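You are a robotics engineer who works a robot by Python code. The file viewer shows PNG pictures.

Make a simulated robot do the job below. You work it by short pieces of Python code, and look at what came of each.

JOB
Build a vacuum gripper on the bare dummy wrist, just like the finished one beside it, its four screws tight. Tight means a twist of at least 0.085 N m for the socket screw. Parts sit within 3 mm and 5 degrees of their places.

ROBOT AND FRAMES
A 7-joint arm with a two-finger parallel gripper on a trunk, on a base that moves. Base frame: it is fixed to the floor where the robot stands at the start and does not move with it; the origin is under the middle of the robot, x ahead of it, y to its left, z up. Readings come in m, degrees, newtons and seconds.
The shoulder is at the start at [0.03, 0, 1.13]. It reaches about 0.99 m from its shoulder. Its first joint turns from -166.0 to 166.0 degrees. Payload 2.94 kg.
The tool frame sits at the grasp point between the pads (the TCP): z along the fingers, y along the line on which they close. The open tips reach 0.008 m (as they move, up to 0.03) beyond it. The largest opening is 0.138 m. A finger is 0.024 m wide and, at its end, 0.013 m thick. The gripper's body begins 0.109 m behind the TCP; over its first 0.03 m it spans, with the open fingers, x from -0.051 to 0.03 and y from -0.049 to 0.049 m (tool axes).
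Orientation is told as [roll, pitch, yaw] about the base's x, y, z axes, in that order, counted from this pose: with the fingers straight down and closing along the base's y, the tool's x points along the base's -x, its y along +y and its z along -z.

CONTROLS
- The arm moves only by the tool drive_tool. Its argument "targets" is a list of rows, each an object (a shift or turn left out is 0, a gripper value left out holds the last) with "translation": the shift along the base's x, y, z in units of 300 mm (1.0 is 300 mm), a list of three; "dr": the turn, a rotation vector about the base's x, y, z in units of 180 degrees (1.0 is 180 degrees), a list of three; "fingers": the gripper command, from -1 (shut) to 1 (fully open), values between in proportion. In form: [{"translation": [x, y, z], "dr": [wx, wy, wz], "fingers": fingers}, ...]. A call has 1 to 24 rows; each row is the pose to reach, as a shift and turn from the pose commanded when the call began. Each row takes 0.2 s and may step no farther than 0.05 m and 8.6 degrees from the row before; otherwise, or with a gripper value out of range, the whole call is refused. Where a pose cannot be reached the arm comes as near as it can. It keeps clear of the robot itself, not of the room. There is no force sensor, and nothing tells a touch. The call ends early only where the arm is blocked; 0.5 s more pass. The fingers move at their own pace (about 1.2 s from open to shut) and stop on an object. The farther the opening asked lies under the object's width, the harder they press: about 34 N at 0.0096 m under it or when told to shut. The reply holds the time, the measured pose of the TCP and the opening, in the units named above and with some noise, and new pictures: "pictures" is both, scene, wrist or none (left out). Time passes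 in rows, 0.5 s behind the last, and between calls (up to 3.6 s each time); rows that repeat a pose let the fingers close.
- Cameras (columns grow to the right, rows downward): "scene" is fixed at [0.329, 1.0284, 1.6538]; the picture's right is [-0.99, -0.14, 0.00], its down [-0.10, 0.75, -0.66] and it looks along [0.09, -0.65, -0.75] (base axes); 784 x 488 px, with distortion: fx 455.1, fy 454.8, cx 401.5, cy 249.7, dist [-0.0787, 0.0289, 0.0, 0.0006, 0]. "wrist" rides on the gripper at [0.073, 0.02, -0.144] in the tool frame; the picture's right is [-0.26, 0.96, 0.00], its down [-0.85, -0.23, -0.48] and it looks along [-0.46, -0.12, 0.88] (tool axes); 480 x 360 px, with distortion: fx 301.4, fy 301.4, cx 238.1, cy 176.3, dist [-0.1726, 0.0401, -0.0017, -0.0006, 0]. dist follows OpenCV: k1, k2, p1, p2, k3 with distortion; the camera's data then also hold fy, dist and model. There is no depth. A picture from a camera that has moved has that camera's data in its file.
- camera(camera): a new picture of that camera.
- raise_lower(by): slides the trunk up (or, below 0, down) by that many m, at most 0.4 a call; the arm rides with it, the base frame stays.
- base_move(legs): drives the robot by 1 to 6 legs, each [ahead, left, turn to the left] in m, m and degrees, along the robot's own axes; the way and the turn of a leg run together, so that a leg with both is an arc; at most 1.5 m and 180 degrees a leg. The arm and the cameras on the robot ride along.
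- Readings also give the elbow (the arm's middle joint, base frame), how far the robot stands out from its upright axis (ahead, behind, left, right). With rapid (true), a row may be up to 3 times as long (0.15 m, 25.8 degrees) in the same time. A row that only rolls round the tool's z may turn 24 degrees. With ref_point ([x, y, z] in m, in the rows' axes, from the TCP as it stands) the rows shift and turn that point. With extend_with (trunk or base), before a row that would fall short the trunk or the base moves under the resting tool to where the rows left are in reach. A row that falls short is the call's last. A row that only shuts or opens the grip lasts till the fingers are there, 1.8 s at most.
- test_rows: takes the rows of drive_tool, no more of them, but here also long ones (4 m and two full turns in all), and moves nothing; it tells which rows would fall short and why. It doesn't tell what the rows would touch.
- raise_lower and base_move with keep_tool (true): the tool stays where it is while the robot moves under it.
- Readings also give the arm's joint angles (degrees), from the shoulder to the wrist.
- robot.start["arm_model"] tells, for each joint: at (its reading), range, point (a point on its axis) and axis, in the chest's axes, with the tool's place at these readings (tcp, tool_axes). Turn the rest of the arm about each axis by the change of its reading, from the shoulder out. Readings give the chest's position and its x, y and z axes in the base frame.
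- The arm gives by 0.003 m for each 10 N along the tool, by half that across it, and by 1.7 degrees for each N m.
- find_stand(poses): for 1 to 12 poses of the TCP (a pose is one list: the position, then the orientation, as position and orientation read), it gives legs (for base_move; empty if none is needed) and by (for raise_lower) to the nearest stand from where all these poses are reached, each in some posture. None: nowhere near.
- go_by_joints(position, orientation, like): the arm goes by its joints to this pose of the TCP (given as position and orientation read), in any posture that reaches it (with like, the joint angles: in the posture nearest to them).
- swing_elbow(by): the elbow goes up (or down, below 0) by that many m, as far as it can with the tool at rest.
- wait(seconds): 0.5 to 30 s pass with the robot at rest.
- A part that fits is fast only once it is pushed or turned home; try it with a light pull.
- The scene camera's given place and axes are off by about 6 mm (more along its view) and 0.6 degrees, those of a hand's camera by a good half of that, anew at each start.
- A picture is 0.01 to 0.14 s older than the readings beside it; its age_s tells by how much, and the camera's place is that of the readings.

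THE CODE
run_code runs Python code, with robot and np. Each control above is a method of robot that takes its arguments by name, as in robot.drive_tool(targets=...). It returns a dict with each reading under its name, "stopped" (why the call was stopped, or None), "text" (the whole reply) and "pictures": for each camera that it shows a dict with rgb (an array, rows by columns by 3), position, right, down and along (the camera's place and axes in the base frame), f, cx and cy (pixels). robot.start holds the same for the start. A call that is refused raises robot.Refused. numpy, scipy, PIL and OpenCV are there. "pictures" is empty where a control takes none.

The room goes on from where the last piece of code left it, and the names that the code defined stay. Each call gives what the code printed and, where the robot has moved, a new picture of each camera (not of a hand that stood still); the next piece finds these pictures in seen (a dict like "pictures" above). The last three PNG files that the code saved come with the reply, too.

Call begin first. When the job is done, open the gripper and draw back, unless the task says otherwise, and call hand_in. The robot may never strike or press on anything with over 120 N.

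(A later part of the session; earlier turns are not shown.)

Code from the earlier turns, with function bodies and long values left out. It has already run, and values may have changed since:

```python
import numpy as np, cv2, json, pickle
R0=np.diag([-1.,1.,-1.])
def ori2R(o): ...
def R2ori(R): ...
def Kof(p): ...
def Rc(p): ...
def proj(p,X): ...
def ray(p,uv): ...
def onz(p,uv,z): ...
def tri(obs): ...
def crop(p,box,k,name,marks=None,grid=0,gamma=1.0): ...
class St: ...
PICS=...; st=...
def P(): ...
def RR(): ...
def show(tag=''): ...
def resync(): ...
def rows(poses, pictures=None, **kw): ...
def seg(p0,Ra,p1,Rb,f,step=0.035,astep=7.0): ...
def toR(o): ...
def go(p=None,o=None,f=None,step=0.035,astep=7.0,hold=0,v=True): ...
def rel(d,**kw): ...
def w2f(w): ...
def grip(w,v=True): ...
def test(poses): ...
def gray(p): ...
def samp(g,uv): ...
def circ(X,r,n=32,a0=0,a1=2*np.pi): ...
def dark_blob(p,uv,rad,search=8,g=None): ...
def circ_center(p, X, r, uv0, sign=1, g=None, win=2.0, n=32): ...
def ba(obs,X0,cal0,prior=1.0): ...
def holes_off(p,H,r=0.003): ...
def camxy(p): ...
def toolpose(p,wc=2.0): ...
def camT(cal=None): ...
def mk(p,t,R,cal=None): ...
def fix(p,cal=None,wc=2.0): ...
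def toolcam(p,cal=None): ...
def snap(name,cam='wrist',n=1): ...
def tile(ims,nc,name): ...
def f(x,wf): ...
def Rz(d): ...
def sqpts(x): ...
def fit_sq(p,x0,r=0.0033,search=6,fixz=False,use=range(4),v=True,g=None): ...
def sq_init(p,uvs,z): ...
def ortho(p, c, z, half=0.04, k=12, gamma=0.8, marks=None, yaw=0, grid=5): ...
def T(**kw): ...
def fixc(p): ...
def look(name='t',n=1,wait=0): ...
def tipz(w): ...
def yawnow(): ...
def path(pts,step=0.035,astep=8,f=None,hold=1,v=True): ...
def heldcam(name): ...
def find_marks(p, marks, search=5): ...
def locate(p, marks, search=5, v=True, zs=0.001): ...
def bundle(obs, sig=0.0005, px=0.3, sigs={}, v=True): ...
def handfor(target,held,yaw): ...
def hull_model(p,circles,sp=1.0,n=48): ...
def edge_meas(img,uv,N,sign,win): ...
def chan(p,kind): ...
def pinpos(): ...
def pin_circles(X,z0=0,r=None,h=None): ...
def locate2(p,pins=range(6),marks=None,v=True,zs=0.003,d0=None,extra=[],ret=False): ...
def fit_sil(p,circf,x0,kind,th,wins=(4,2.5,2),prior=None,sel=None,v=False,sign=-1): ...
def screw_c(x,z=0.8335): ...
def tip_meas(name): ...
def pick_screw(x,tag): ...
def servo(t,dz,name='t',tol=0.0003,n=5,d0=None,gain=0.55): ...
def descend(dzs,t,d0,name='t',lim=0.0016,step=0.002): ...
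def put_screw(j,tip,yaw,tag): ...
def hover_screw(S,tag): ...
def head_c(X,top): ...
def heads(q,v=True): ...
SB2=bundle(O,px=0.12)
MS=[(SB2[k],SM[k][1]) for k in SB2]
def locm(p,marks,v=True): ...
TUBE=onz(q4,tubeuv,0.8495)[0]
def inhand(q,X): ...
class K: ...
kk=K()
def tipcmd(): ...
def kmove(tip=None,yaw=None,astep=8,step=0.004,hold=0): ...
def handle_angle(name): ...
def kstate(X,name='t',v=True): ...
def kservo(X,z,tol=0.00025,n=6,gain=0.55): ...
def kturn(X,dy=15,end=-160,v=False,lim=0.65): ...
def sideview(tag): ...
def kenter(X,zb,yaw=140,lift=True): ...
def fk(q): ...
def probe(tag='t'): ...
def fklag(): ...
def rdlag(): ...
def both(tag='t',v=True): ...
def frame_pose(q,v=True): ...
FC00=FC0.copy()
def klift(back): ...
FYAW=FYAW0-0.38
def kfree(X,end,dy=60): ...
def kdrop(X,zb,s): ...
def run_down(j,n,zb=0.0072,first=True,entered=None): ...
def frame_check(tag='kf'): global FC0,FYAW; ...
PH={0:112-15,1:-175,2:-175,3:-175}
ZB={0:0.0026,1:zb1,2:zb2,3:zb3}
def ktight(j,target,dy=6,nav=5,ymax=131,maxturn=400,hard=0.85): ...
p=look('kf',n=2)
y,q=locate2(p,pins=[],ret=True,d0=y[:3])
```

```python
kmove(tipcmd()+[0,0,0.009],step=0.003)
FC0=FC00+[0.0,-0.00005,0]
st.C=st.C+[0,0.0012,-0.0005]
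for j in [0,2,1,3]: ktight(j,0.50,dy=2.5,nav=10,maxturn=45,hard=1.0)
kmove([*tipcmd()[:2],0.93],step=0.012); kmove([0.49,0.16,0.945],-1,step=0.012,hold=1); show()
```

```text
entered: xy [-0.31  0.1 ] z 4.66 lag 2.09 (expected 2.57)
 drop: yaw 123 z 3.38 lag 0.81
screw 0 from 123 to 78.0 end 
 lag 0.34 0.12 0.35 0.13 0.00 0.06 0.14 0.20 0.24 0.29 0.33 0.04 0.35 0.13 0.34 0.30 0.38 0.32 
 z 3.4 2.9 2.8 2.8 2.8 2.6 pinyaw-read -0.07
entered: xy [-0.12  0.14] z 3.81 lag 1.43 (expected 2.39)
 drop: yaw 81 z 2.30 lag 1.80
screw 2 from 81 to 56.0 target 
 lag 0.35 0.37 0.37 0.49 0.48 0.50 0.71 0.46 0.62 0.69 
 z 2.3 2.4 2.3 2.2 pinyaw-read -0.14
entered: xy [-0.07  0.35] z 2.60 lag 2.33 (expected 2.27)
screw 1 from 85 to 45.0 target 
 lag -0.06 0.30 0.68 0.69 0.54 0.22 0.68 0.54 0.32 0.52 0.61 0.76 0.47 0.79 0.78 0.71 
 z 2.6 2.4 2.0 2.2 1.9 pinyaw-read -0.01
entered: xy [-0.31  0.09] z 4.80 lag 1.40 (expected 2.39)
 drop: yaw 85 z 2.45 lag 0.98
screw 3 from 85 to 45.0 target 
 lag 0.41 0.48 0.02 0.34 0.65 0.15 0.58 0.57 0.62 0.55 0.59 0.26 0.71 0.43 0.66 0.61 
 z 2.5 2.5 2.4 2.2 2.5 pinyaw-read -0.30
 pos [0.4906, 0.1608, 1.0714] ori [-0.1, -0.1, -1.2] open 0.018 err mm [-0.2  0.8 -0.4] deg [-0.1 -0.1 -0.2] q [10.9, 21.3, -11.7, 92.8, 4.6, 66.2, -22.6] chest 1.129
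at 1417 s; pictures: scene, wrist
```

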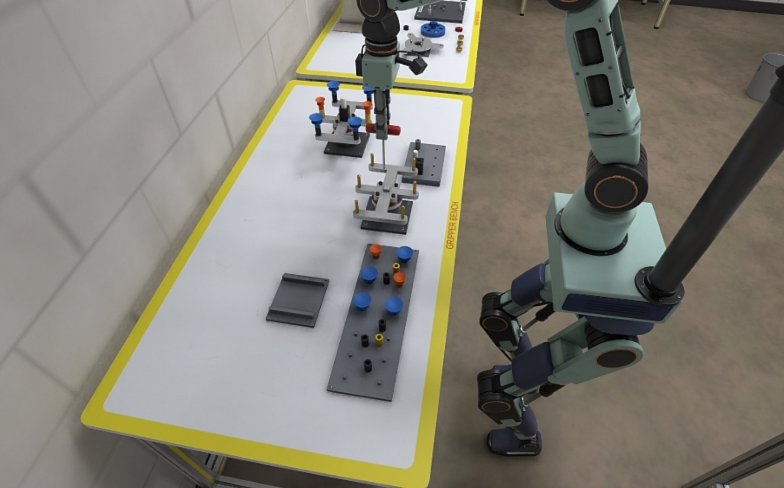

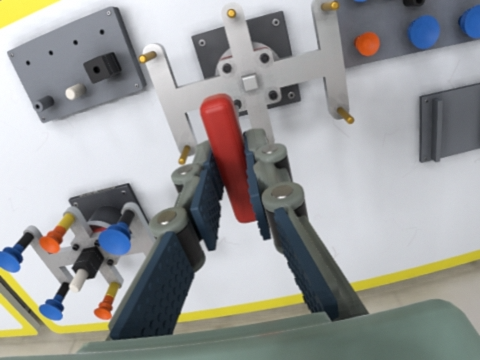

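```python
ZB[0]=0.0024
ktight(0,0.52,dy=3,nav=10,maxturn=130,hard=1.0)
for j in [2,1,3]: ktight(j,0.50,dy=2,nav=10,maxturn=70,hard=1.0)
```

```text
entered: xy [-0.46  0.4 ] z 5.19 lag 1.79 (expected 2.40)
 drop: yaw 87.0 z 2.95 lag 1.73
screw 0 from 87.0 to 54.0 target 
 lag 0.08 0.73 0.54 0.45 0.49 0.47 0.44 0.42 0.80 0.49 0.50 
 z 2.9 2.9 3.0 2.8 pinyaw-read -0.33
key still held, wiggle 3 -0.002968834796159614
entered: xy [-0.3  -0.21] z 4.02 lag 1.79 (expected 2.23)
 drop: yaw 126.0 z 2.40 lag 2.05
screw 2 from 126.0 to 100.0 target 
 lag -0.11 -0.10 0.20 0.56 0.63 0.41 0.46 0.75 0.62 0.67 0.44 0.26 0.39 
 z 2.4 2.4 2.9 2.5 2.4 pinyaw-read -0.24
entered: xy [-0.37  0.05] z 4.60 lag 1.71 (expected 1.88)
 drop: yaw 115.0 z 2.51 lag 0.90
screw 1 from 115.0 to 93.0 target 
 lag -0.05 0.30 0.51 0.61 0.70 0.58 0.29 0.53 0.76 0.57 0.42 
 z 2.5 2.7 2.5 2.8 pinyaw-read -0.31
entered: xy [-0.49 -0.21] z 5.00 lag 1.50 (expected 2.50)
 drop: yaw 119.0 z 2.39 lag 1.62
screw 3 from 119.0 to 91.0 target 
 lag 0.07 0.16 0.16 0.17 0.29 0.73 0.62 0.64 0.31 0.50 0.60 0.53 0.58 0.54 
 z 2.4 2.5 3.1 2.7 2.8 pinyaw-read -0.28
key still held, wiggle 3 -0.004181547388447671
at 1484 s; pictures: scene, wrist
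```

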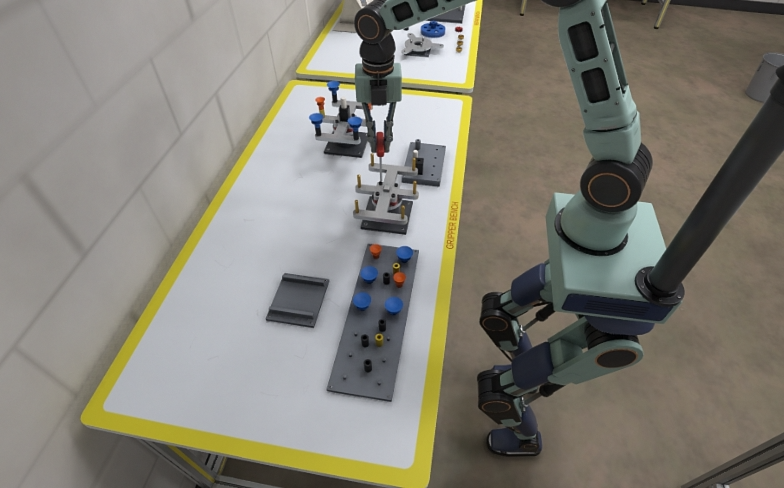

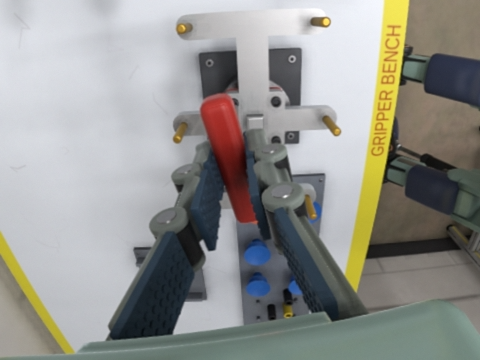

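```python
PH[0]+=4
ktight(0,0.48,dy=1.5,nav=7,maxturn=30,hard=1.0)
kmove([*tipcmd()[:2],0.94],step=0.012)
kmove([0.61,0.17,0.95],-90,step=0.025); kmove([0.63,0.15,0.835],step=0.02,hold=1)
p=look('kh3',n=3); y,q=locate2(p,ret=True); heads(q)
u=proj(q,FC0)[0]; crop(q,(u[0]-45,u[1]-40,u[0]+55,u[1]+45),12,'a.png',gamma=0.7)
kmove([0.61,0.17,0.95],step=0.025)
tile([crop(PICS[n],(190,85,280,235),5,None,grid=10) for n in ['kh1','kh3']],2,'b.png')
```

```text
entered: xy [-0.81  0.06] z 3.34 lag 1.51 (expected 2.82)
screw 0 from 124.0 to 107.5 target 
 lag -0.09 -0.01 0.07 0.17 0.59 0.53 0.67 0.66 0.60 0.49 0.66 
 z 3.3 2.2 2.9 2.6 pinyaw-read -0.25
key still held, wiggle 3 -0.002932758850488826
loc2 bolts 2 sil 4 d mm [-2.15 -0.32 -0.79] deg [-0.05 -0.06 -0.2 ] medres 0.18
head tops above frame mm [4.94 4.58 4.65 4.93]
at 1509 s; pictures: scene, wrist, a.png, b.png
```

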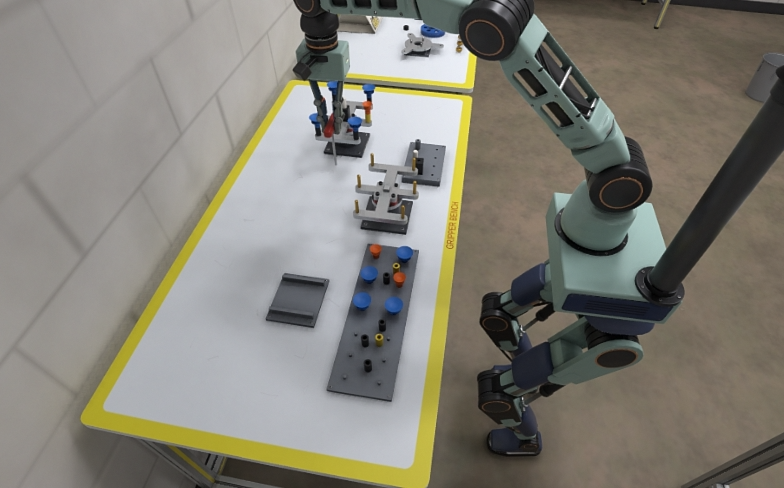

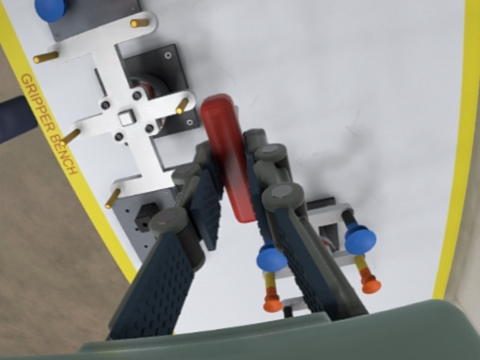

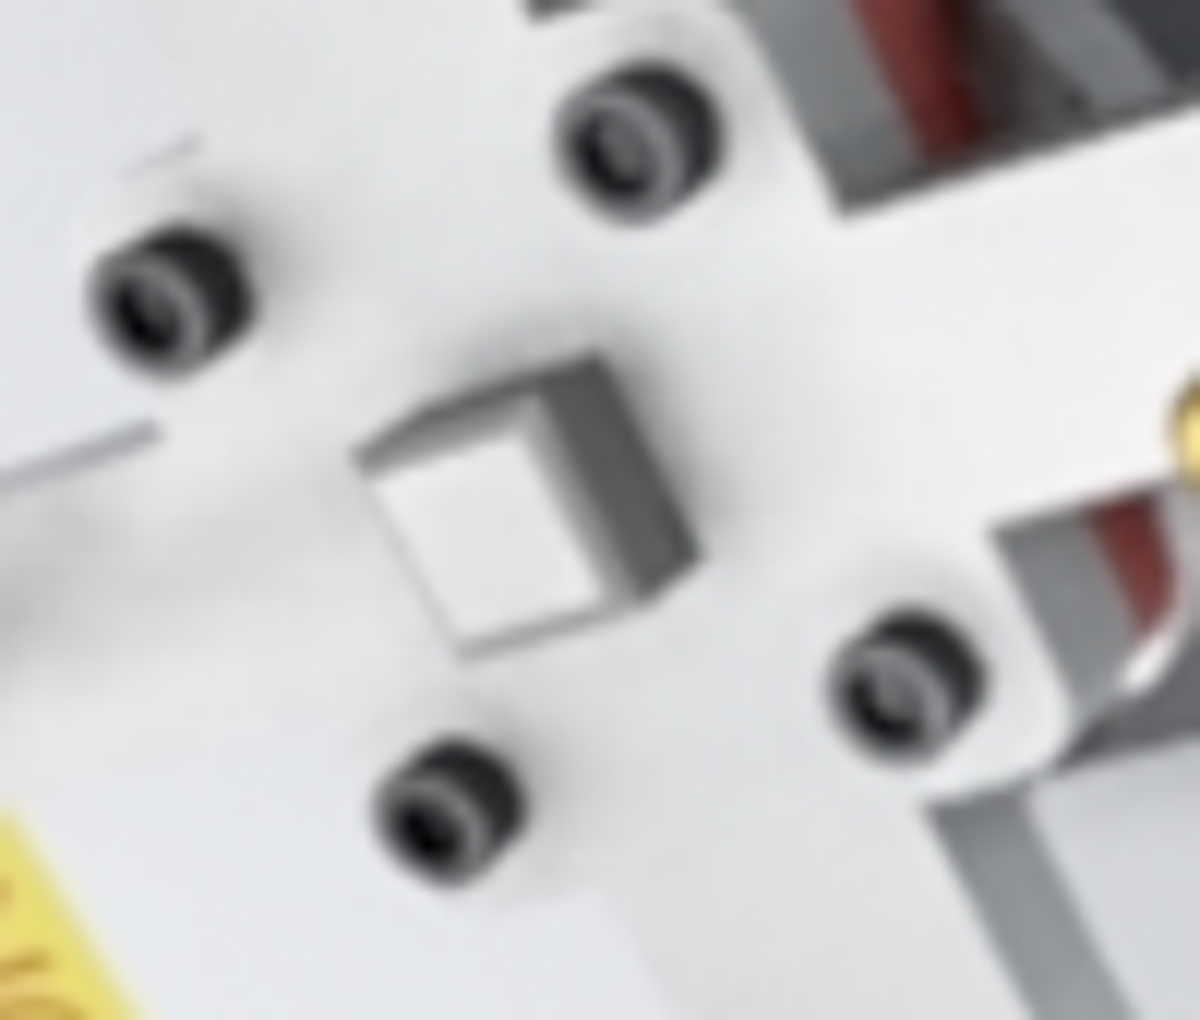

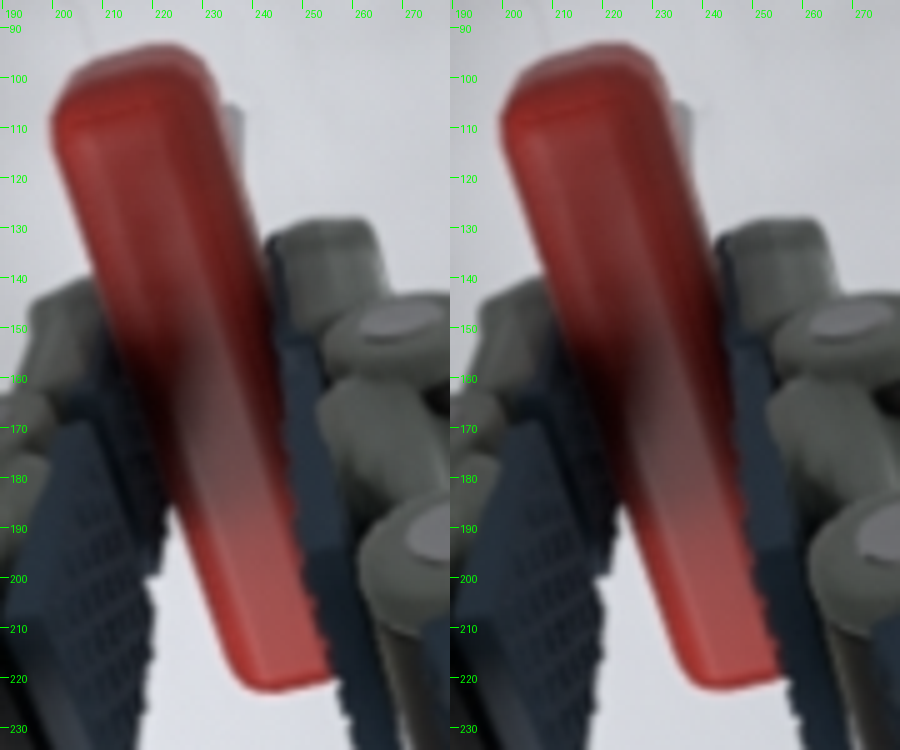

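```python
kmove([0.50,0.12,1.02],-1,step=0.025)
r=robot.go_by_joints(position=[0.45,0.0,1.13],orientation=[0,0,-1.1],like=[45,28,8,75,-4,78,-34]); st.r=r; print(r['stopped'])
st.C=np.array([0.45,0.0,1.13]); st.CR=ori2R([0,0,-1.1]); kk.yaw=-1.1; show()
KT=np.array([-0.0011,0,-0.1268])
kmove(TUBE+[0,0,0.06],step=0.025); kmove(TUBE+[0,0,0.005],step=0.012,hold=1)
def tubestate(tag='t'):
    y,q=locm(look(tag),MS,v=False); tip=q['t']+q['Rt']@R0@KT
    print('tip-tube',((tip-TUBE)*1000).round(2),'lag',((tip-tipcmd())*1000).round(2),'read z %.1f'%((P()-st.C)[2]*1000),np.degrees(y[3:]).round(2)); return tip-TUBE,tip-tipcmd()
for i in range(6):
    e,l=tubestate('kt0')
    if np.linalg.norm(e[:2])<0.0003: break
    kmove(tipcmd()-e*[0.6,0.6,0])
crop(PICS['kt0'],(205,80,265,140),12,'a.png',grid=10)
```

```text
None
 pos [0.4491, 0.0014, 1.1294] ori [-0.4, 0.1, -1.1] open 0.018 err mm [-0.9  1.4 -0.6] deg [-0.4  0.1  0. ] q [42.3, 26.1, 6.8, 75.5, -3.3, 78.5, -34.4] chest 1.1277 
tip-tube [-0.92 -0.76  5.07] lag [-0.92 -0.76  0.07] read z -1.3 [-0.16  0.04 -0.02]
tip-tube [-1.01 -0.73  4.78] lag [-1.56 -1.18 -0.22] read z -1.4 [-0.18  0.06 -0.03]
tip-tube [-0.    0.35  5.47] lag [-1.16 -0.54  0.47] read z 0.3 [-0.03  0.07  0.01]
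tip-tube [-0.13  0.4   5.46] lag [-1.29 -0.28  0.46] read z 0.3 [-0.04  0.06  0.01]
tip-tube [ 0.89 -0.47  5.41] lag [-0.35 -0.91  0.41] read z -0.8 [-0.02  0.06 -0.02]
tip-tube [ 0.52 -0.28  5.43] lag [-0.18 -1.01  0.43] read z -0.7 [-0.16  0.06 -0.02]
at 1519 s; pictures: scene, wrist, a.png
```

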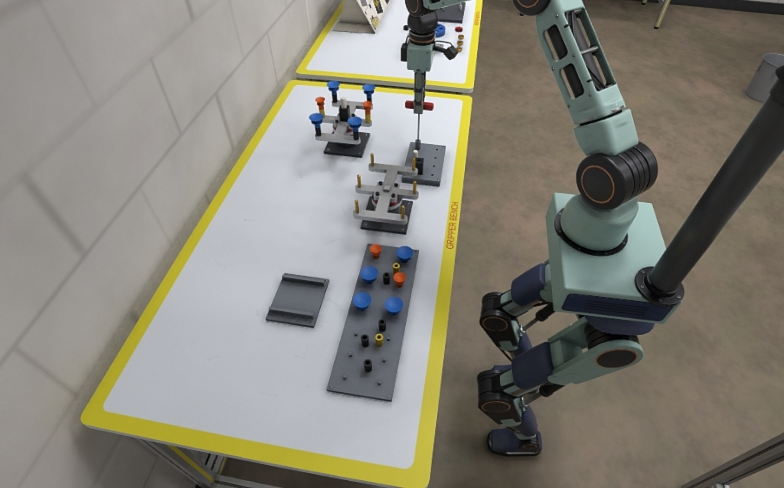

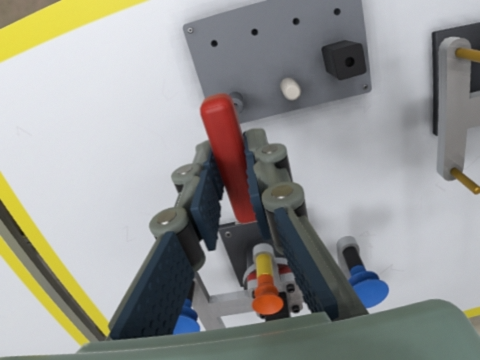

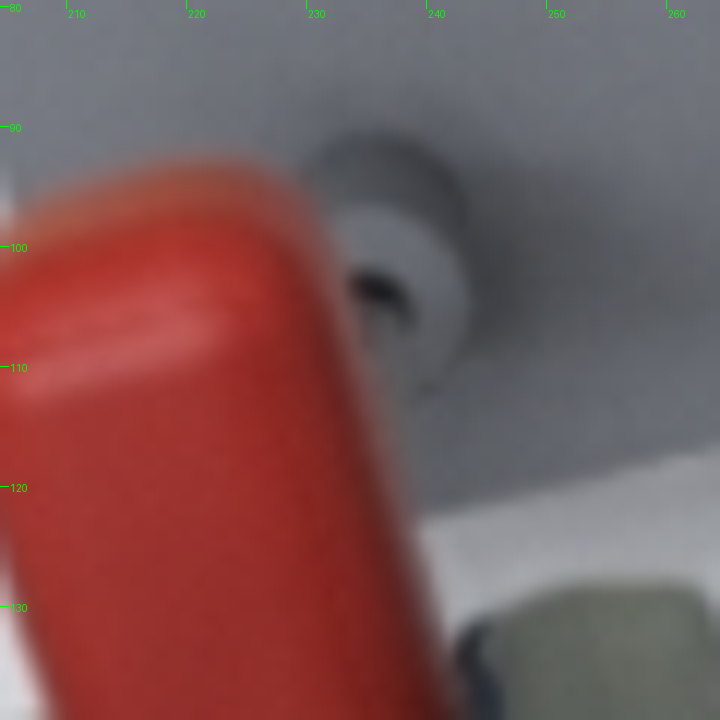

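```python
ok=True
for dz in [0.001,-0.001,-0.003,-0.006,-0.012,-0.02,-0.03,-0.04,-0.045,-0.0465,-0.048]:
    c=tipcmd(); kmove([c[0],c[1],TUBE[2]+dz],step=0.003); e,l=tubestate()
    if l[2]>0.0018: ok=e[2]<-0.044; print('stop',ok); break
```

```text
tip-tube [0.18 0.89 0.98] lag [-0.21 -0.   -0.02] read z 0.1 [-0.11  0.06 -0.04]
tip-tube [ 0.17 -0.19 -0.43] lag [-0.22 -1.08  0.57] read z -0.1 [-0.14  0.08 -0.  ]
tip-tube [ 0.43  0.35 -2.76] lag [ 0.04 -0.54  0.24] read z 1.3 [-0.09 -0.01 -0.02]
tip-tube [ 0.39  0.3  -6.06] lag [-0.   -0.6  -0.06] read z -0.9 [-0.08  0.07 -0.01]
tip-tube [  0.34   0.29 -11.48] lag [-0.04 -0.6   0.52] read z 0.5 [-0.11  0.04 -0.01]
tip-tube [  0.34   0.26 -19.73] lag [-0.05 -0.64  0.27] read z -0.3 [-0.1   0.05  0.  ]
tip-tube [  0.3    0.18 -29.54] lag [-0.09 -0.71  0.46] read z 0.0 [-0.05  0.   -0.  ]
tip-tube [  0.18   0.1  -40.38] lag [-0.2  -0.8  -0.38] read z -1.3 [-0.01  0.04 -0.01]
tip-tube [  0.16   0.08 -45.44] lag [-0.23 -0.81 -0.44] read z -0.8 [-0.03  0.05 -0.02]
tip-tube [  0.14   0.1  -46.37] lag [-0.25 -0.79  0.13] read z 0.7 [-0.05  0.02 -0.01]
tip-tube [  0.14   0.09 -46.63] lag [-0.25 -0.8   1.37] read z 2.0 [-0.04  0.04 -0.  ]
at 1527 s; pictures: scene, wrist
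```

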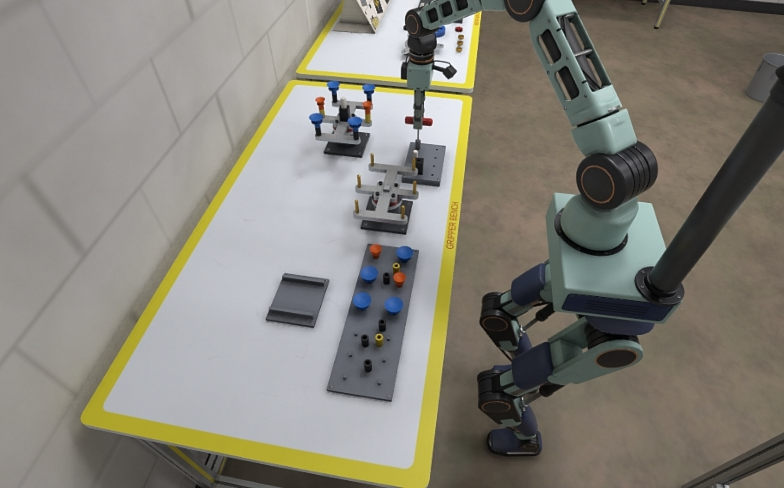

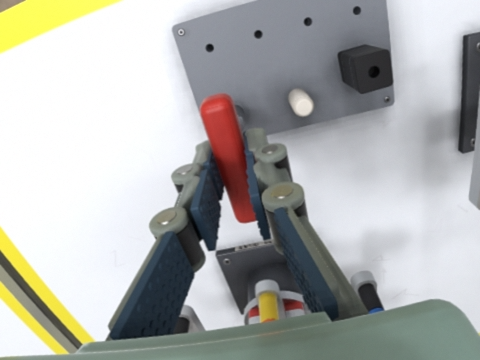

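```python
kmove(tipcmd()+[0,0,0.001]); grip(0.034,v=False); rel([0,0,0.06],step=0.012)
EJ=SB2['ej']
go([EJ[0],EJ[1],0.99],-1,f=w2f(0.06),v=False); go([EJ[0],EJ[1],0.915],step=0.02,hold=1); p=look('e0',n=3); y,q=locm(p,MS)
tile([ortho(q,EJ,EJ[2],0.025,12,gamma=0.5),ortho(fix('st3'),EJ,EJ[2],0.025,12,gamma=0.5)],2,'a.png')
FE=np.array([0.6545,-0.115])
tile([ortho(fix(n),FE,0.929,0.025,9,gamma=0.5) for n in ['fin1','fin2','fin3','fin4']],4,'b.png')
tile([crop(PICS['fin2'],(245,165,310,240),8,None,gamma=0.5),crop(PICS['fin4'],(225,155,290,235),8,None,gamma=0.5),crop(PICS['e0'],(200,110,270,185),8,None,gamma=0.5)],3,'c.png')
```

```text
go pos [0.4328, -0.0994, 0.9898] ori [0.0, 0.0, -1.2] open 0.0333 err mm [-1.2 -0.2  0.5] deg [ 0.   0.  -0.1] q [48.8, 40.9, 4.0, 74.4, -3.0, 64.7, -43.3] chest 1.1277 
go pos [0.4178, 0.0072, 0.9139] ori [0.0, 0.0, -1.2] open 0.0604 err mm [-0.2 -0.3 -1.1] deg [ 0.   0.  -0.2] q [43.9, 35.0, 6.1, 99.2, -5.0, 46.1, -34.3] chest 1.1276 
locm 5 [-0.25 -0.47 -0.03] [ 0.04  0.06 -0.04] res 0.04
at 1532 s; pictures: scene, wrist, a.png, b.png, c.png
```

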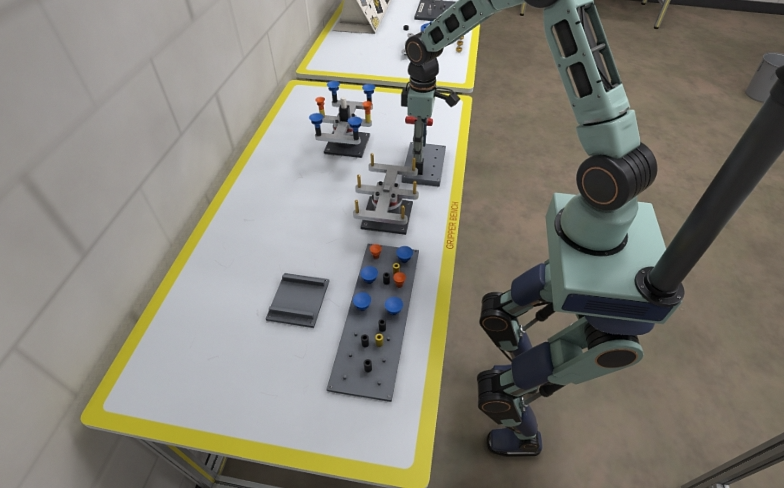

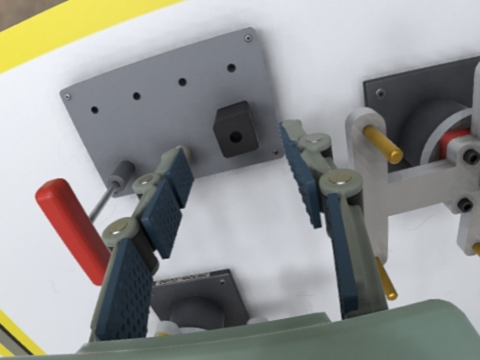

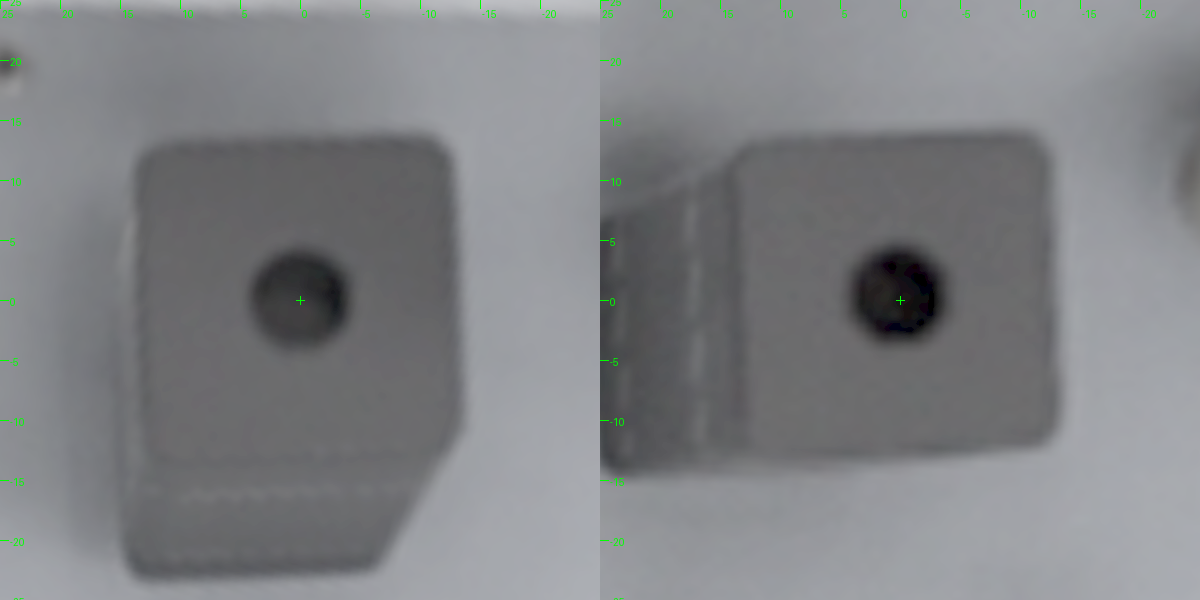

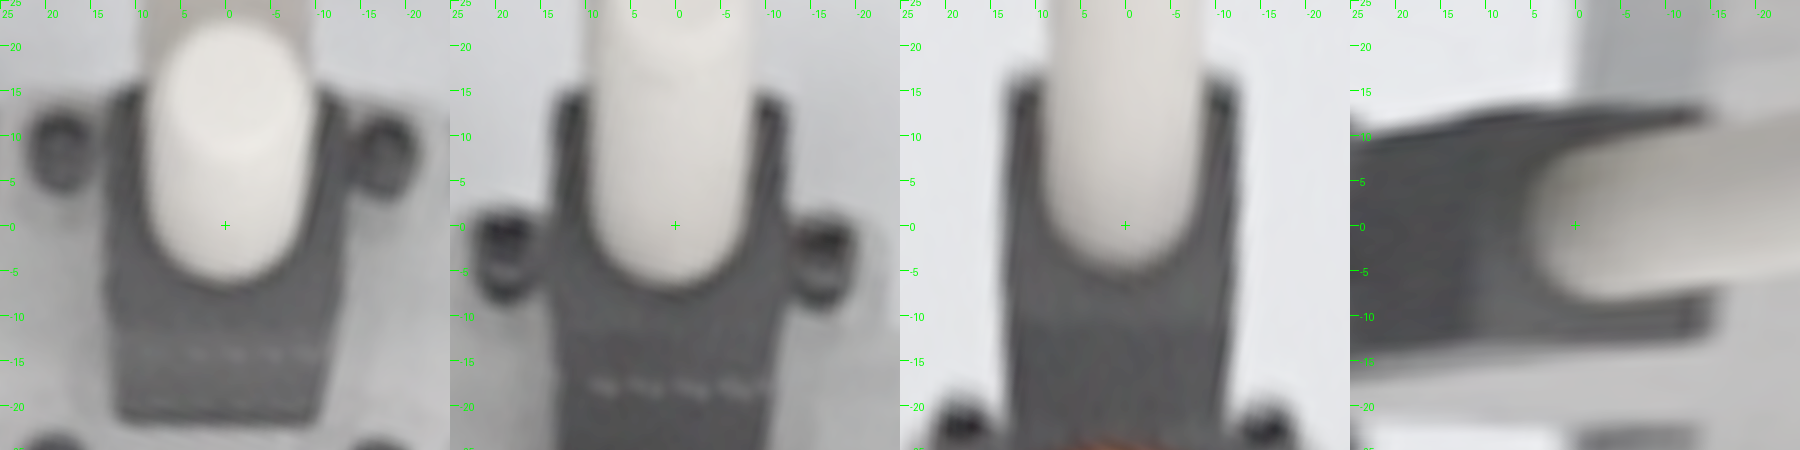

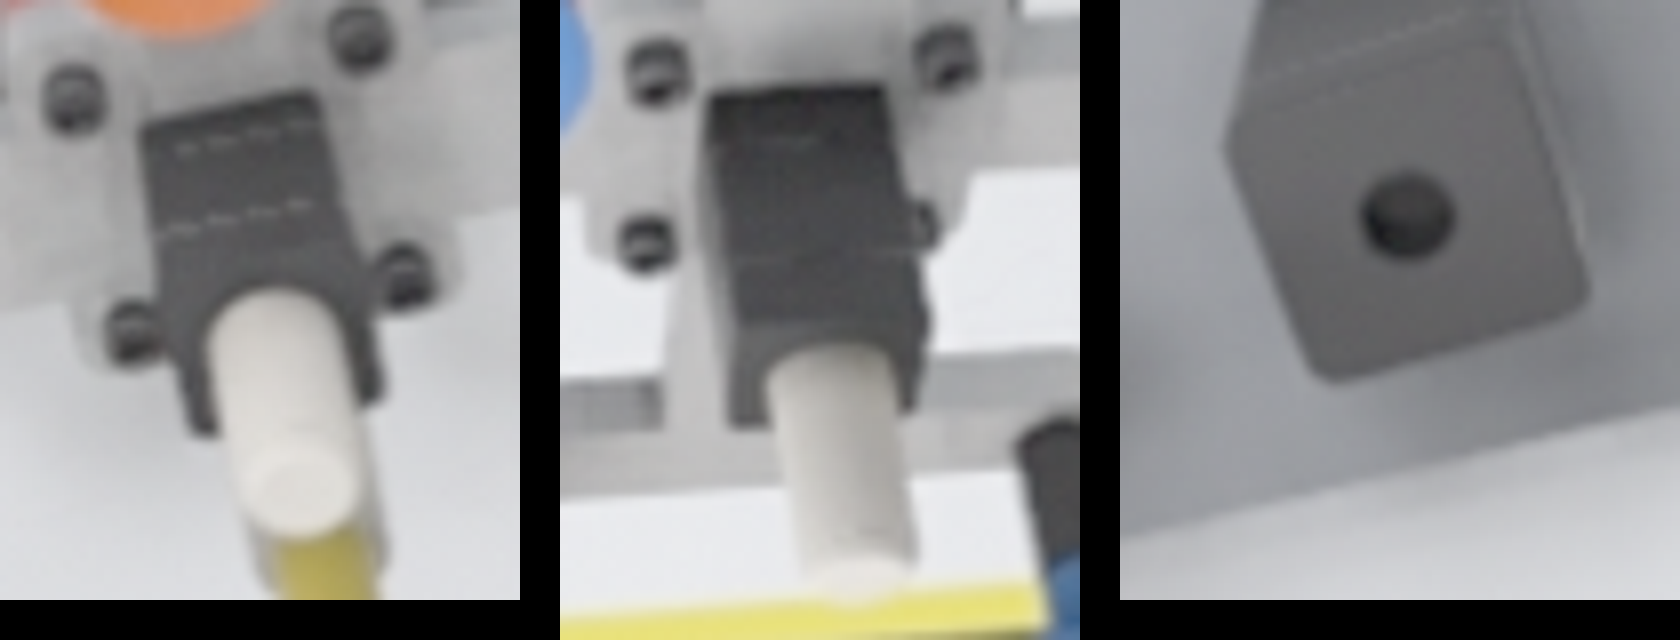

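```python
grip(0.037,v=False)
go([EJ[0]-y[0],EJ[1]-y[1],0.895],2.1,step=0.01,hold=1,v=False); p=look('e1'); y,q=locm(p,MS)
go([EJ[0]-y[0],EJ[1]-y[1],0.870],step=0.006,hold=1); p=look('e2'); y,q=locm(p,MS[:4]); print(inhand(q,EJ)*1000)
grip(0.015); p=look('e3'); y,q=locm(p,MS[:4]); ejh0=inhand(q,EJ); print(ejh0*1000)
rel([0,0,0.03],step=0.004,hold=1); p=look('e4',n=2)
hc=heldcam('e4'); uv,dr,sd=circ_center(hc,ejh0,0.0042,proj(hc,ejh0)[0]); ejh=onz(hc,uv,ejh0[2])[0]; print(ejh*1000,sd)
tile([ortho(hc,[0,0],ejh0[2],0.025,12,gamma=0.5),ortho(hc,[0,0],ejh0[2]-0.04,0.025,12,gamma=0.5)],2,'a.png')
```

```text
locm 5 [-0.25  0.78  0.14] [0.06 0.09 0.01] res 0.04
go pos [0.4197, 0.0072, 0.8702] ori [0.0, 0.0, 2.0] open 0.0371 err mm [1.5 0.5 0.2] deg [ 0.   0.  -0.1] q [44.0, 39.8, 6.2, 99.6, -6.2, 41.0, -36.6] chest 1.1276 
locm 4 [ 0.1  -0.38  0.25] [ 0.04  0.   -0.06] res 0.04
[ -0.2979   1.1675 -11.1337]
grip pos [0.4196, 0.0074, 0.8705] ori [-0.1, 0.0, 2.0] open 0.0267 err mm [1.4 0.7 0.5] deg [-0.1 -0.  -0.1] q [44.0, 39.7, 6.2, 99.6, -6.2, 41.0, -36.6] chest 1.1276 
locm 4 [ 0.02 -0.18  0.59] [ 0.02  0.   -0.05] res 0.03
[ -0.2304   0.9715 -11.4644]
go pos [0.419, 0.006, 0.8993] ori [-0.1, 0.0, 2.0] open 0.0267 err mm [ 0.8 -0.7 -0.7] deg [-0.1 -0.  -0.1] q [44.2, 36.6, 6.5, 99.3, -5.7, 44.4, -36.9] chest 1.1276 
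[ -0.2025  -0.2746 -11.4644] 0.11001985509948528
at 1538 s; pictures: scene, wrist, a.png
```

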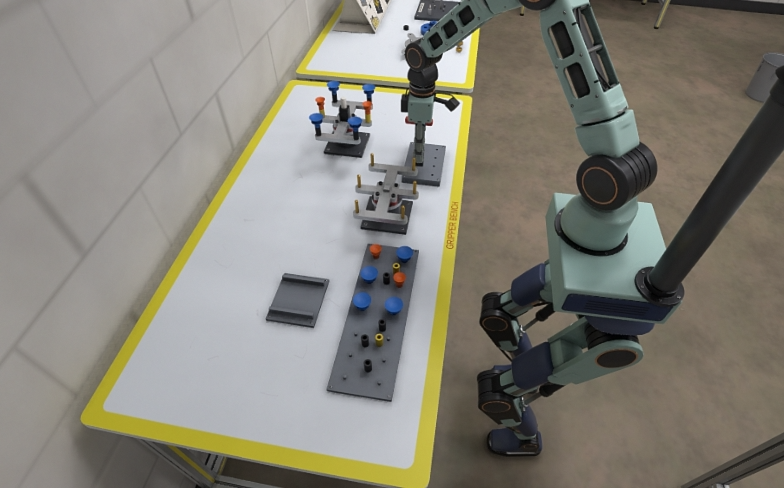

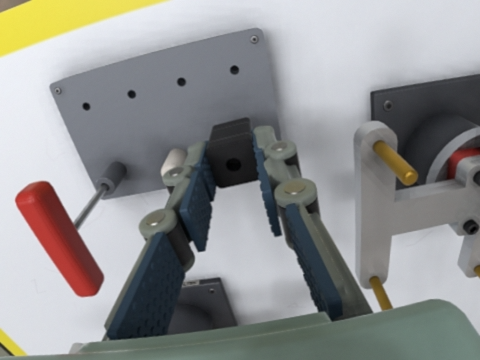

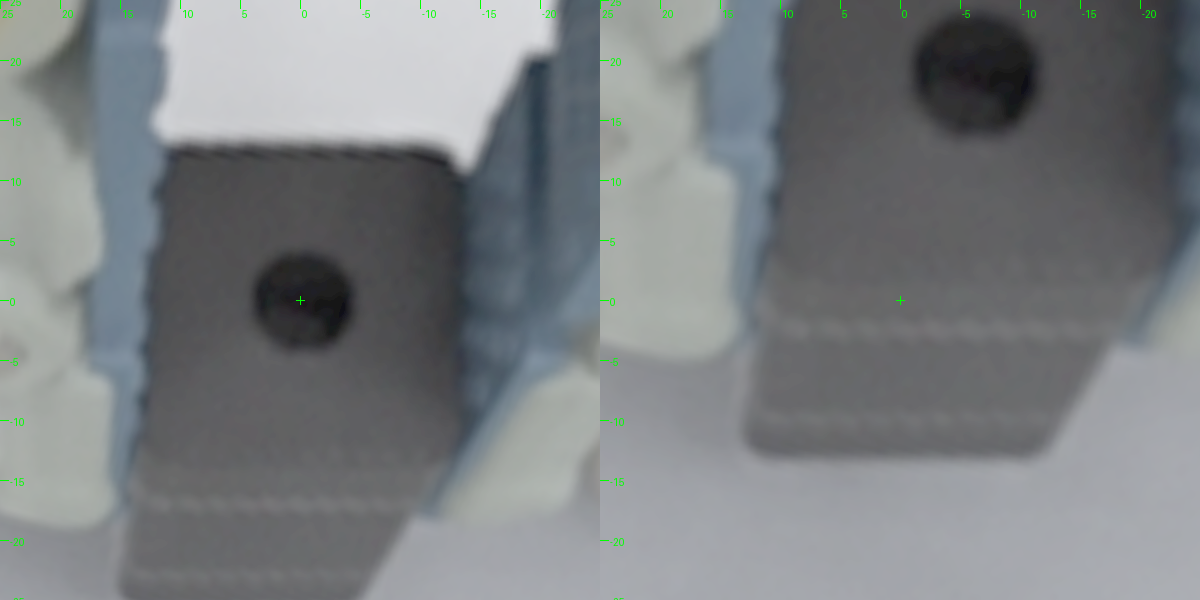

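```python
held=np.array([-0.0002,-0.0001,-0.0515]); t=handfor(FC0,held,FYAW)
path([([EJ[0],EJ[1],1.0],None),([t[0],t[1],1.0],FYAW)],v=False)
go(t+[0,0,0.025],step=0.012,hold=1,v=False)
p=look('e5',n=2); y=locate2(p); ya,q=locate2(p,pins=[],ret=True,d0=y[:3]); x=frame_pose(q)
d=servo(t,0.012,'e6',d0=y)
hit,tr=descend([0.009,0.007,0.005,0.003,0.001,-0.001,-0.003],t,d,'e7',lim=0.0025)
crop(PICS['e7'],(170,70,300,200),8,'a.png',gamma=0.7)
```

```text
loc2 bolts 4 sil 6 d mm [-0.54 -0.1  -0.74] deg [ 0.25  0.17 -0.24] medres 0.19
loc2 bolts 4 sil 0 d mm [-0.76  0.34 -0.8 ] deg [0.01 0.02 0.11] medres 0.13
frame shift mm [-0.08  0.15 -0.05] rot 0.38 pins 6
 servo err mm [ 0.3  -0.03  0.33]
 dz 9.0 true 9.0 lag cam -0.0 read -0.1 xy [0.22 0.46] [0.2, 0.2, -1.3] 0.0267
 dz 7.0 true 7.9 lag cam 0.9 read 2.3 xy [0.27 0.09] [0.2, 0.2, -1.3] 0.0267
 dz 5.0 true 5.2 lag cam 0.2 read -0.1 xy [ 0.3  -0.31] [0.1, 0.2, -1.3] 0.0267
 dz 3.0 true 3.4 lag cam 0.4 read 0.4 xy [0.16 0.  ] [-0.2, 0.1, -1.3] 0.0267
 dz 1.0 true 1.0 lag cam 0.0 read -1.2 xy [ 0.11 -0.15] [-0.1, 0.2, -1.3] 0.0267
 dz -1.0 true -1.1 lag cam -0.1 read 0.0 xy [ 0.16 -0.04] [-0.3, 0.1, -1.3] 0.0267
 dz -3.0 true -1.1 lag cam 1.9 read 2.0 xy [ 0.14 -0.01] [-0.3, 0.1, -1.3] 0.0267
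at 1546 s; pictures: scene, wrist, a.png
```

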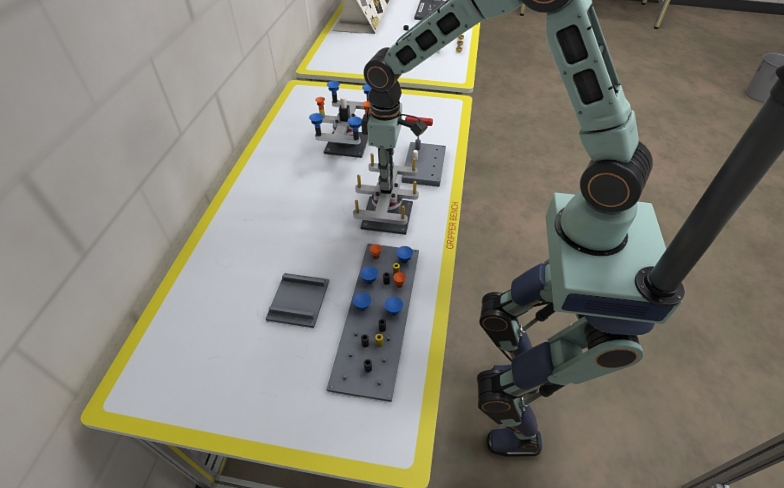

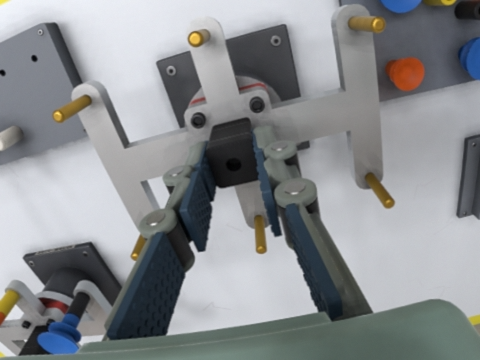

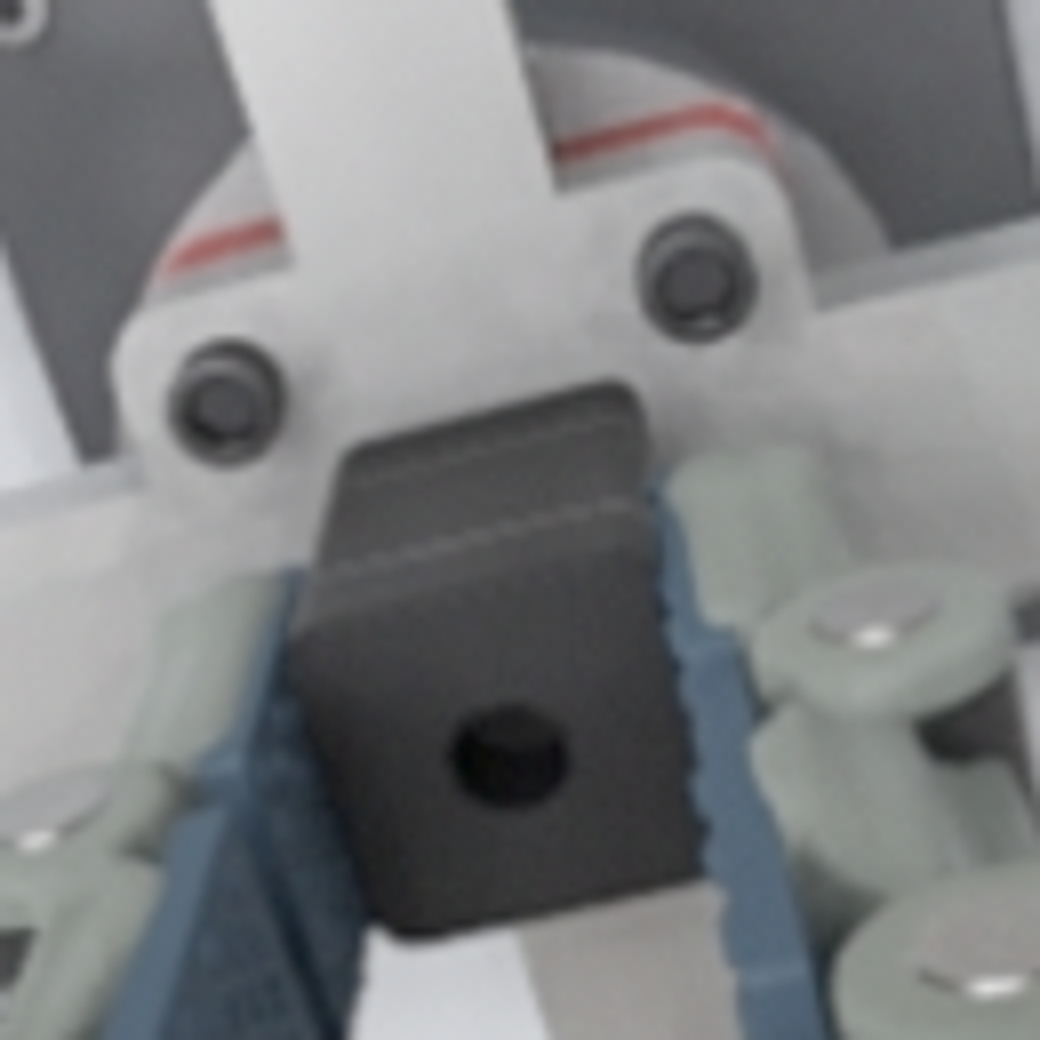

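```python
FYAW=-1.05; FC0=FC00+[-0.00005,0.00005,0]
go(None,FYAW,v=False)
hit,tr=descend([-0.005,-0.007],t,d,'e7',lim=0.008)
hit,tr=descend([-0.003,-0.001,0.0005,0.002,0.003],t,d,'e8',lim=0.008)
hc=heldcam('e8'); uv,dr,sd=circ_center(hc,ejh,0.0042,proj(hc,ejh)[0]); print('slip',(uv-proj(hc,ejh)[0]).round(2))
```

```text
dz -5.0 true -1.0 lag cam 4.0 read 4.0 xy [0.06 0.12] [-0.3, 0.0, -1.3] 0.0267
 dz -7.0 true -1.1 lag cam 5.9 read 6.0 xy [0.05 0.09] [-0.3, 0.0, -1.3] 0.0271
 dz -3.0 true -1.0 lag cam 2.0 read 2.0 xy [0.07 0.07] [-0.3, 0.1, -1.3] 0.0268
 dz -1.0 true -1.0 lag cam -0.0 read 0.0 xy [0.08 0.07] [-0.3, 0.1, -1.3] 0.0268
 dz 0.5 true -1.0 lag cam -1.5 read -1.5 xy [0.09 0.09] [-0.3, 0.1, -1.3] 0.0268
 dz 2.0 true -1.1 lag cam -3.1 read -3.0 xy [0.1  0.09] [-0.3, 0.1, -1.3] 0.0268
 dz 3.0 true 3.6 lag cam 0.6 read 1.2 xy [0.09 0.16] [-0.1, 0.0, -1.3] 0.0268
slip [ 0.06 -0.12]
at 1550 s; pictures: scene, wrist
```

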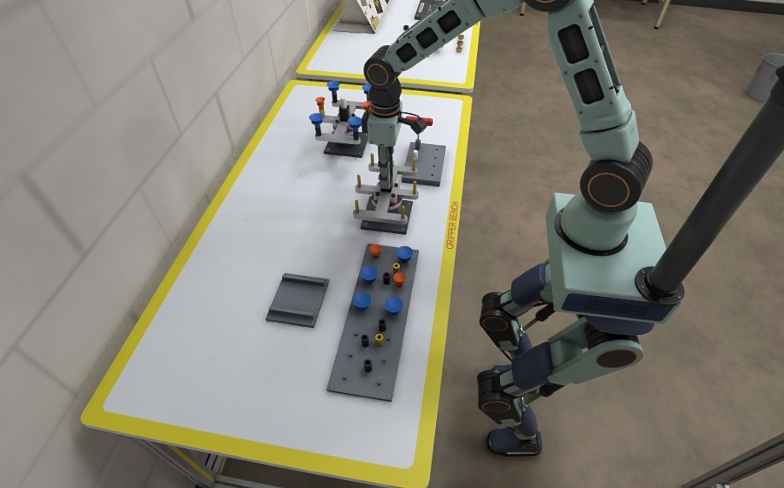

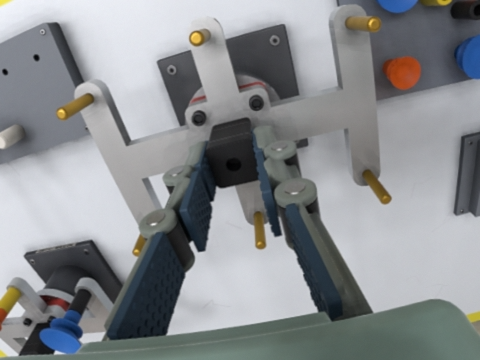

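```python
hit,tr=descend([0.001,-0.001,-0.004,-0.0065],t,d,'e7',lim=0.008)
hit,tr=descend([-0.002,0.0008,-0.003,-0.001],t,d,'e8',lim=0.008)
grip(0.04,v=False); rel([0,0,0.035],step=0.008,hold=1)
p=look('e9',n=2); y,q=locate2(p,ret=True); EH=np.array([FC0[0],FC0[1],FC0[2]+0.040])
uv,dr,sd=circ_center(q,EH,0.0042,proj(q,EH)[0]); print(((onz(q,uv,EH[2])[0]-EH)*1000).round(2),dr,sd)
ortho(q,FC0,EH[2],0.025,12,gamma=0.5,yaw=FYAW).save('a.png')
```

```text
dz 1.0 true 1.4 lag cam 0.4 read 0.3 xy [0.26 0.06] [-0.1, 0.1, -1.3] 0.0268
 dz -1.0 true -0.5 lag cam 0.5 read 1.2 xy [0.24 0.16] [-0.2, 0.1, -1.3] 0.0268
 dz -4.0 true -1.2 lag cam 2.8 read 4.0 xy [0.15 0.07] [-0.1, 0.1, -1.3] 0.0268
 dz -6.5 true -1.3 lag cam 5.2 read 6.5 xy [0.11 0.19] [-0.2, 0.1, -1.3] 0.0268
 dz -2.0 true -1.3 lag cam 0.7 read 2.0 xy [0.2  0.09] [-0.1, 0.1, -1.3] 0.0268
 dz 0.8 true 0.6 lag cam -0.2 read -0.8 xy [-0.06  0.05] [0.1, 0.0, -1.3] 0.0268
 dz -3.0 true -1.2 lag cam 1.8 read 0.7 xy [-0.01  0.09] [0.0, 0.0, -1.3] 0.0268
 dz -1.0 true -1.2 lag cam -0.2 read -1.3 xy [0.   0.06] [0.0, 0.0, -1.3] 0.0268
go pos [0.4808, 0.179, 0.9772] ori [0.1, 0.0, -1.3] open 0.0396 err mm [-0.3  0.1 -0.1] deg [ 0.1 -0.  -0.2] q [25.6, 25.7, 9.1, 102.8, -5.1, 52.0, -13.0] chest 1.1287 
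loc2 bolts 4 sil 5 d mm [-0.29 -0.02 -0.26] deg [-0.02 -0.03 -0.09] medres 0.20
[-0.49  0.15  0.  ] 0.021400636602797025 0.0876301778342516
at 1557 s; pictures: scene, wrist, a.png
```

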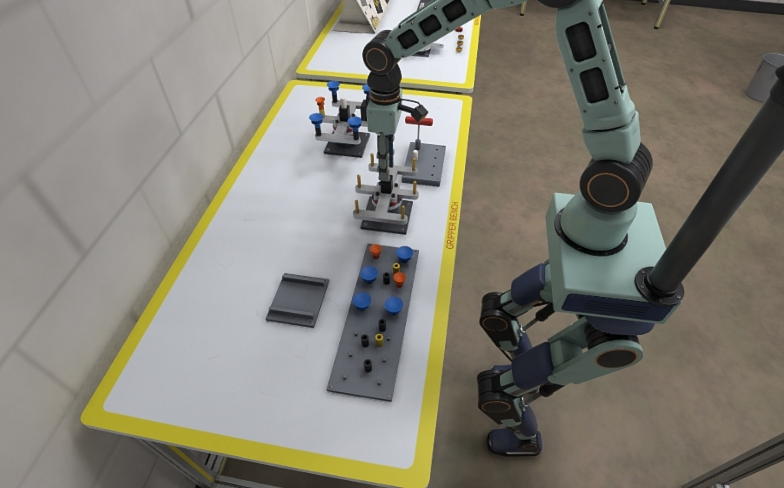

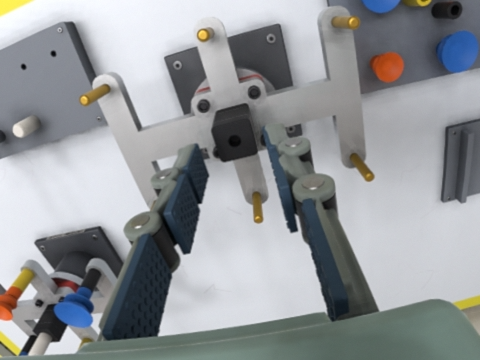

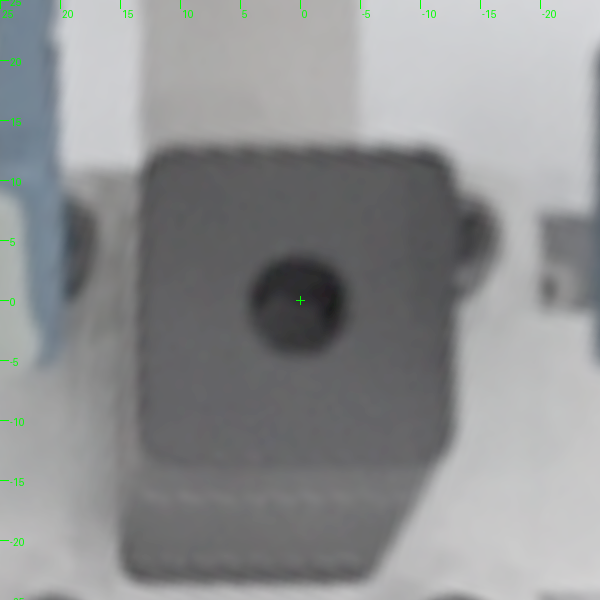

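```python
go(t+[0,0,-0.001]-d,step=0.008,hold=1,v=False); d=servo(t,-0.001,'e6',d0=d); grip(0.015)
hit,tr=descend([-0.003,-0.005,-0.007,-0.008,-0.0095],t,d,'e7',lim=0.010)
hit,tr=descend([-0.003,-0.001,0.0,0.001],t,d,'e8',lim=0.010)
```

```text
servo err mm [-0.05  0.56  0.19]
 servo err mm [-0.04  0.58  0.25]
 servo err mm [-0.01  0.6   0.3 ]
 servo err mm [ 0.2  -0.54 -0.73]
 servo err mm [ 0.06 -0.53  0.31]
grip pos [0.4801, 0.1789, 0.943] ori [0.0, 0.1, -1.3] open 0.0268 err mm [-0.6  0.7  0.7] deg [ 0.   0.1 -0.2] q [26.9, 29.1, 10.7, 104.4, -7.1, 47.3, -11.5] chest 1.1298 
 dz -3.0 true -0.4 lag cam 2.6 read 3.1 xy [0.16 0.  ] [0.0, 0.1, -1.3] 0.0268
 dz -5.0 true -0.4 lag cam 4.6 read 5.1 xy [ 0.15 -0.01] [0.0, 0.1, -1.3] 0.0268
 dz -7.0 true -0.4 lag cam 6.6 read 7.1 xy [ 0.13 -0.02] [0.0, 0.1, -1.3] 0.0272
 dz -8.0 true -0.4 lag cam 7.6 read 8.0 xy [ 0.12 -0.01] [0.0, 0.0, -1.3] 0.0272
 dz -9.5 true -0.4 lag cam 9.1 read 9.5 xy [ 0.12 -0.  ] [0.0, 0.0, -1.3] 0.0272
 dz -3.0 true -0.4 lag cam 2.6 read 3.0 xy [ 0.12 -0.01] [0.0, 0.0, -1.3] 0.0271
 dz -1.0 true -0.4 lag cam 0.6 read 1.0 xy [ 0.11 -0.05] [0.0, 0.0, -1.3] 0.0271
 dz 0.0 true -0.4 lag cam -0.4 read 0.0 xy [ 0.14 -0.02] [0.0, 0.1, -1.3] 0.0271
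 dz 1.0 true -0.4 lag cam -1.4 read -1.0 xy [ 0.14 -0.04] [0.0, 0.1, -1.3] 0.0271
at 1566 s; pictures: scene, wrist
```

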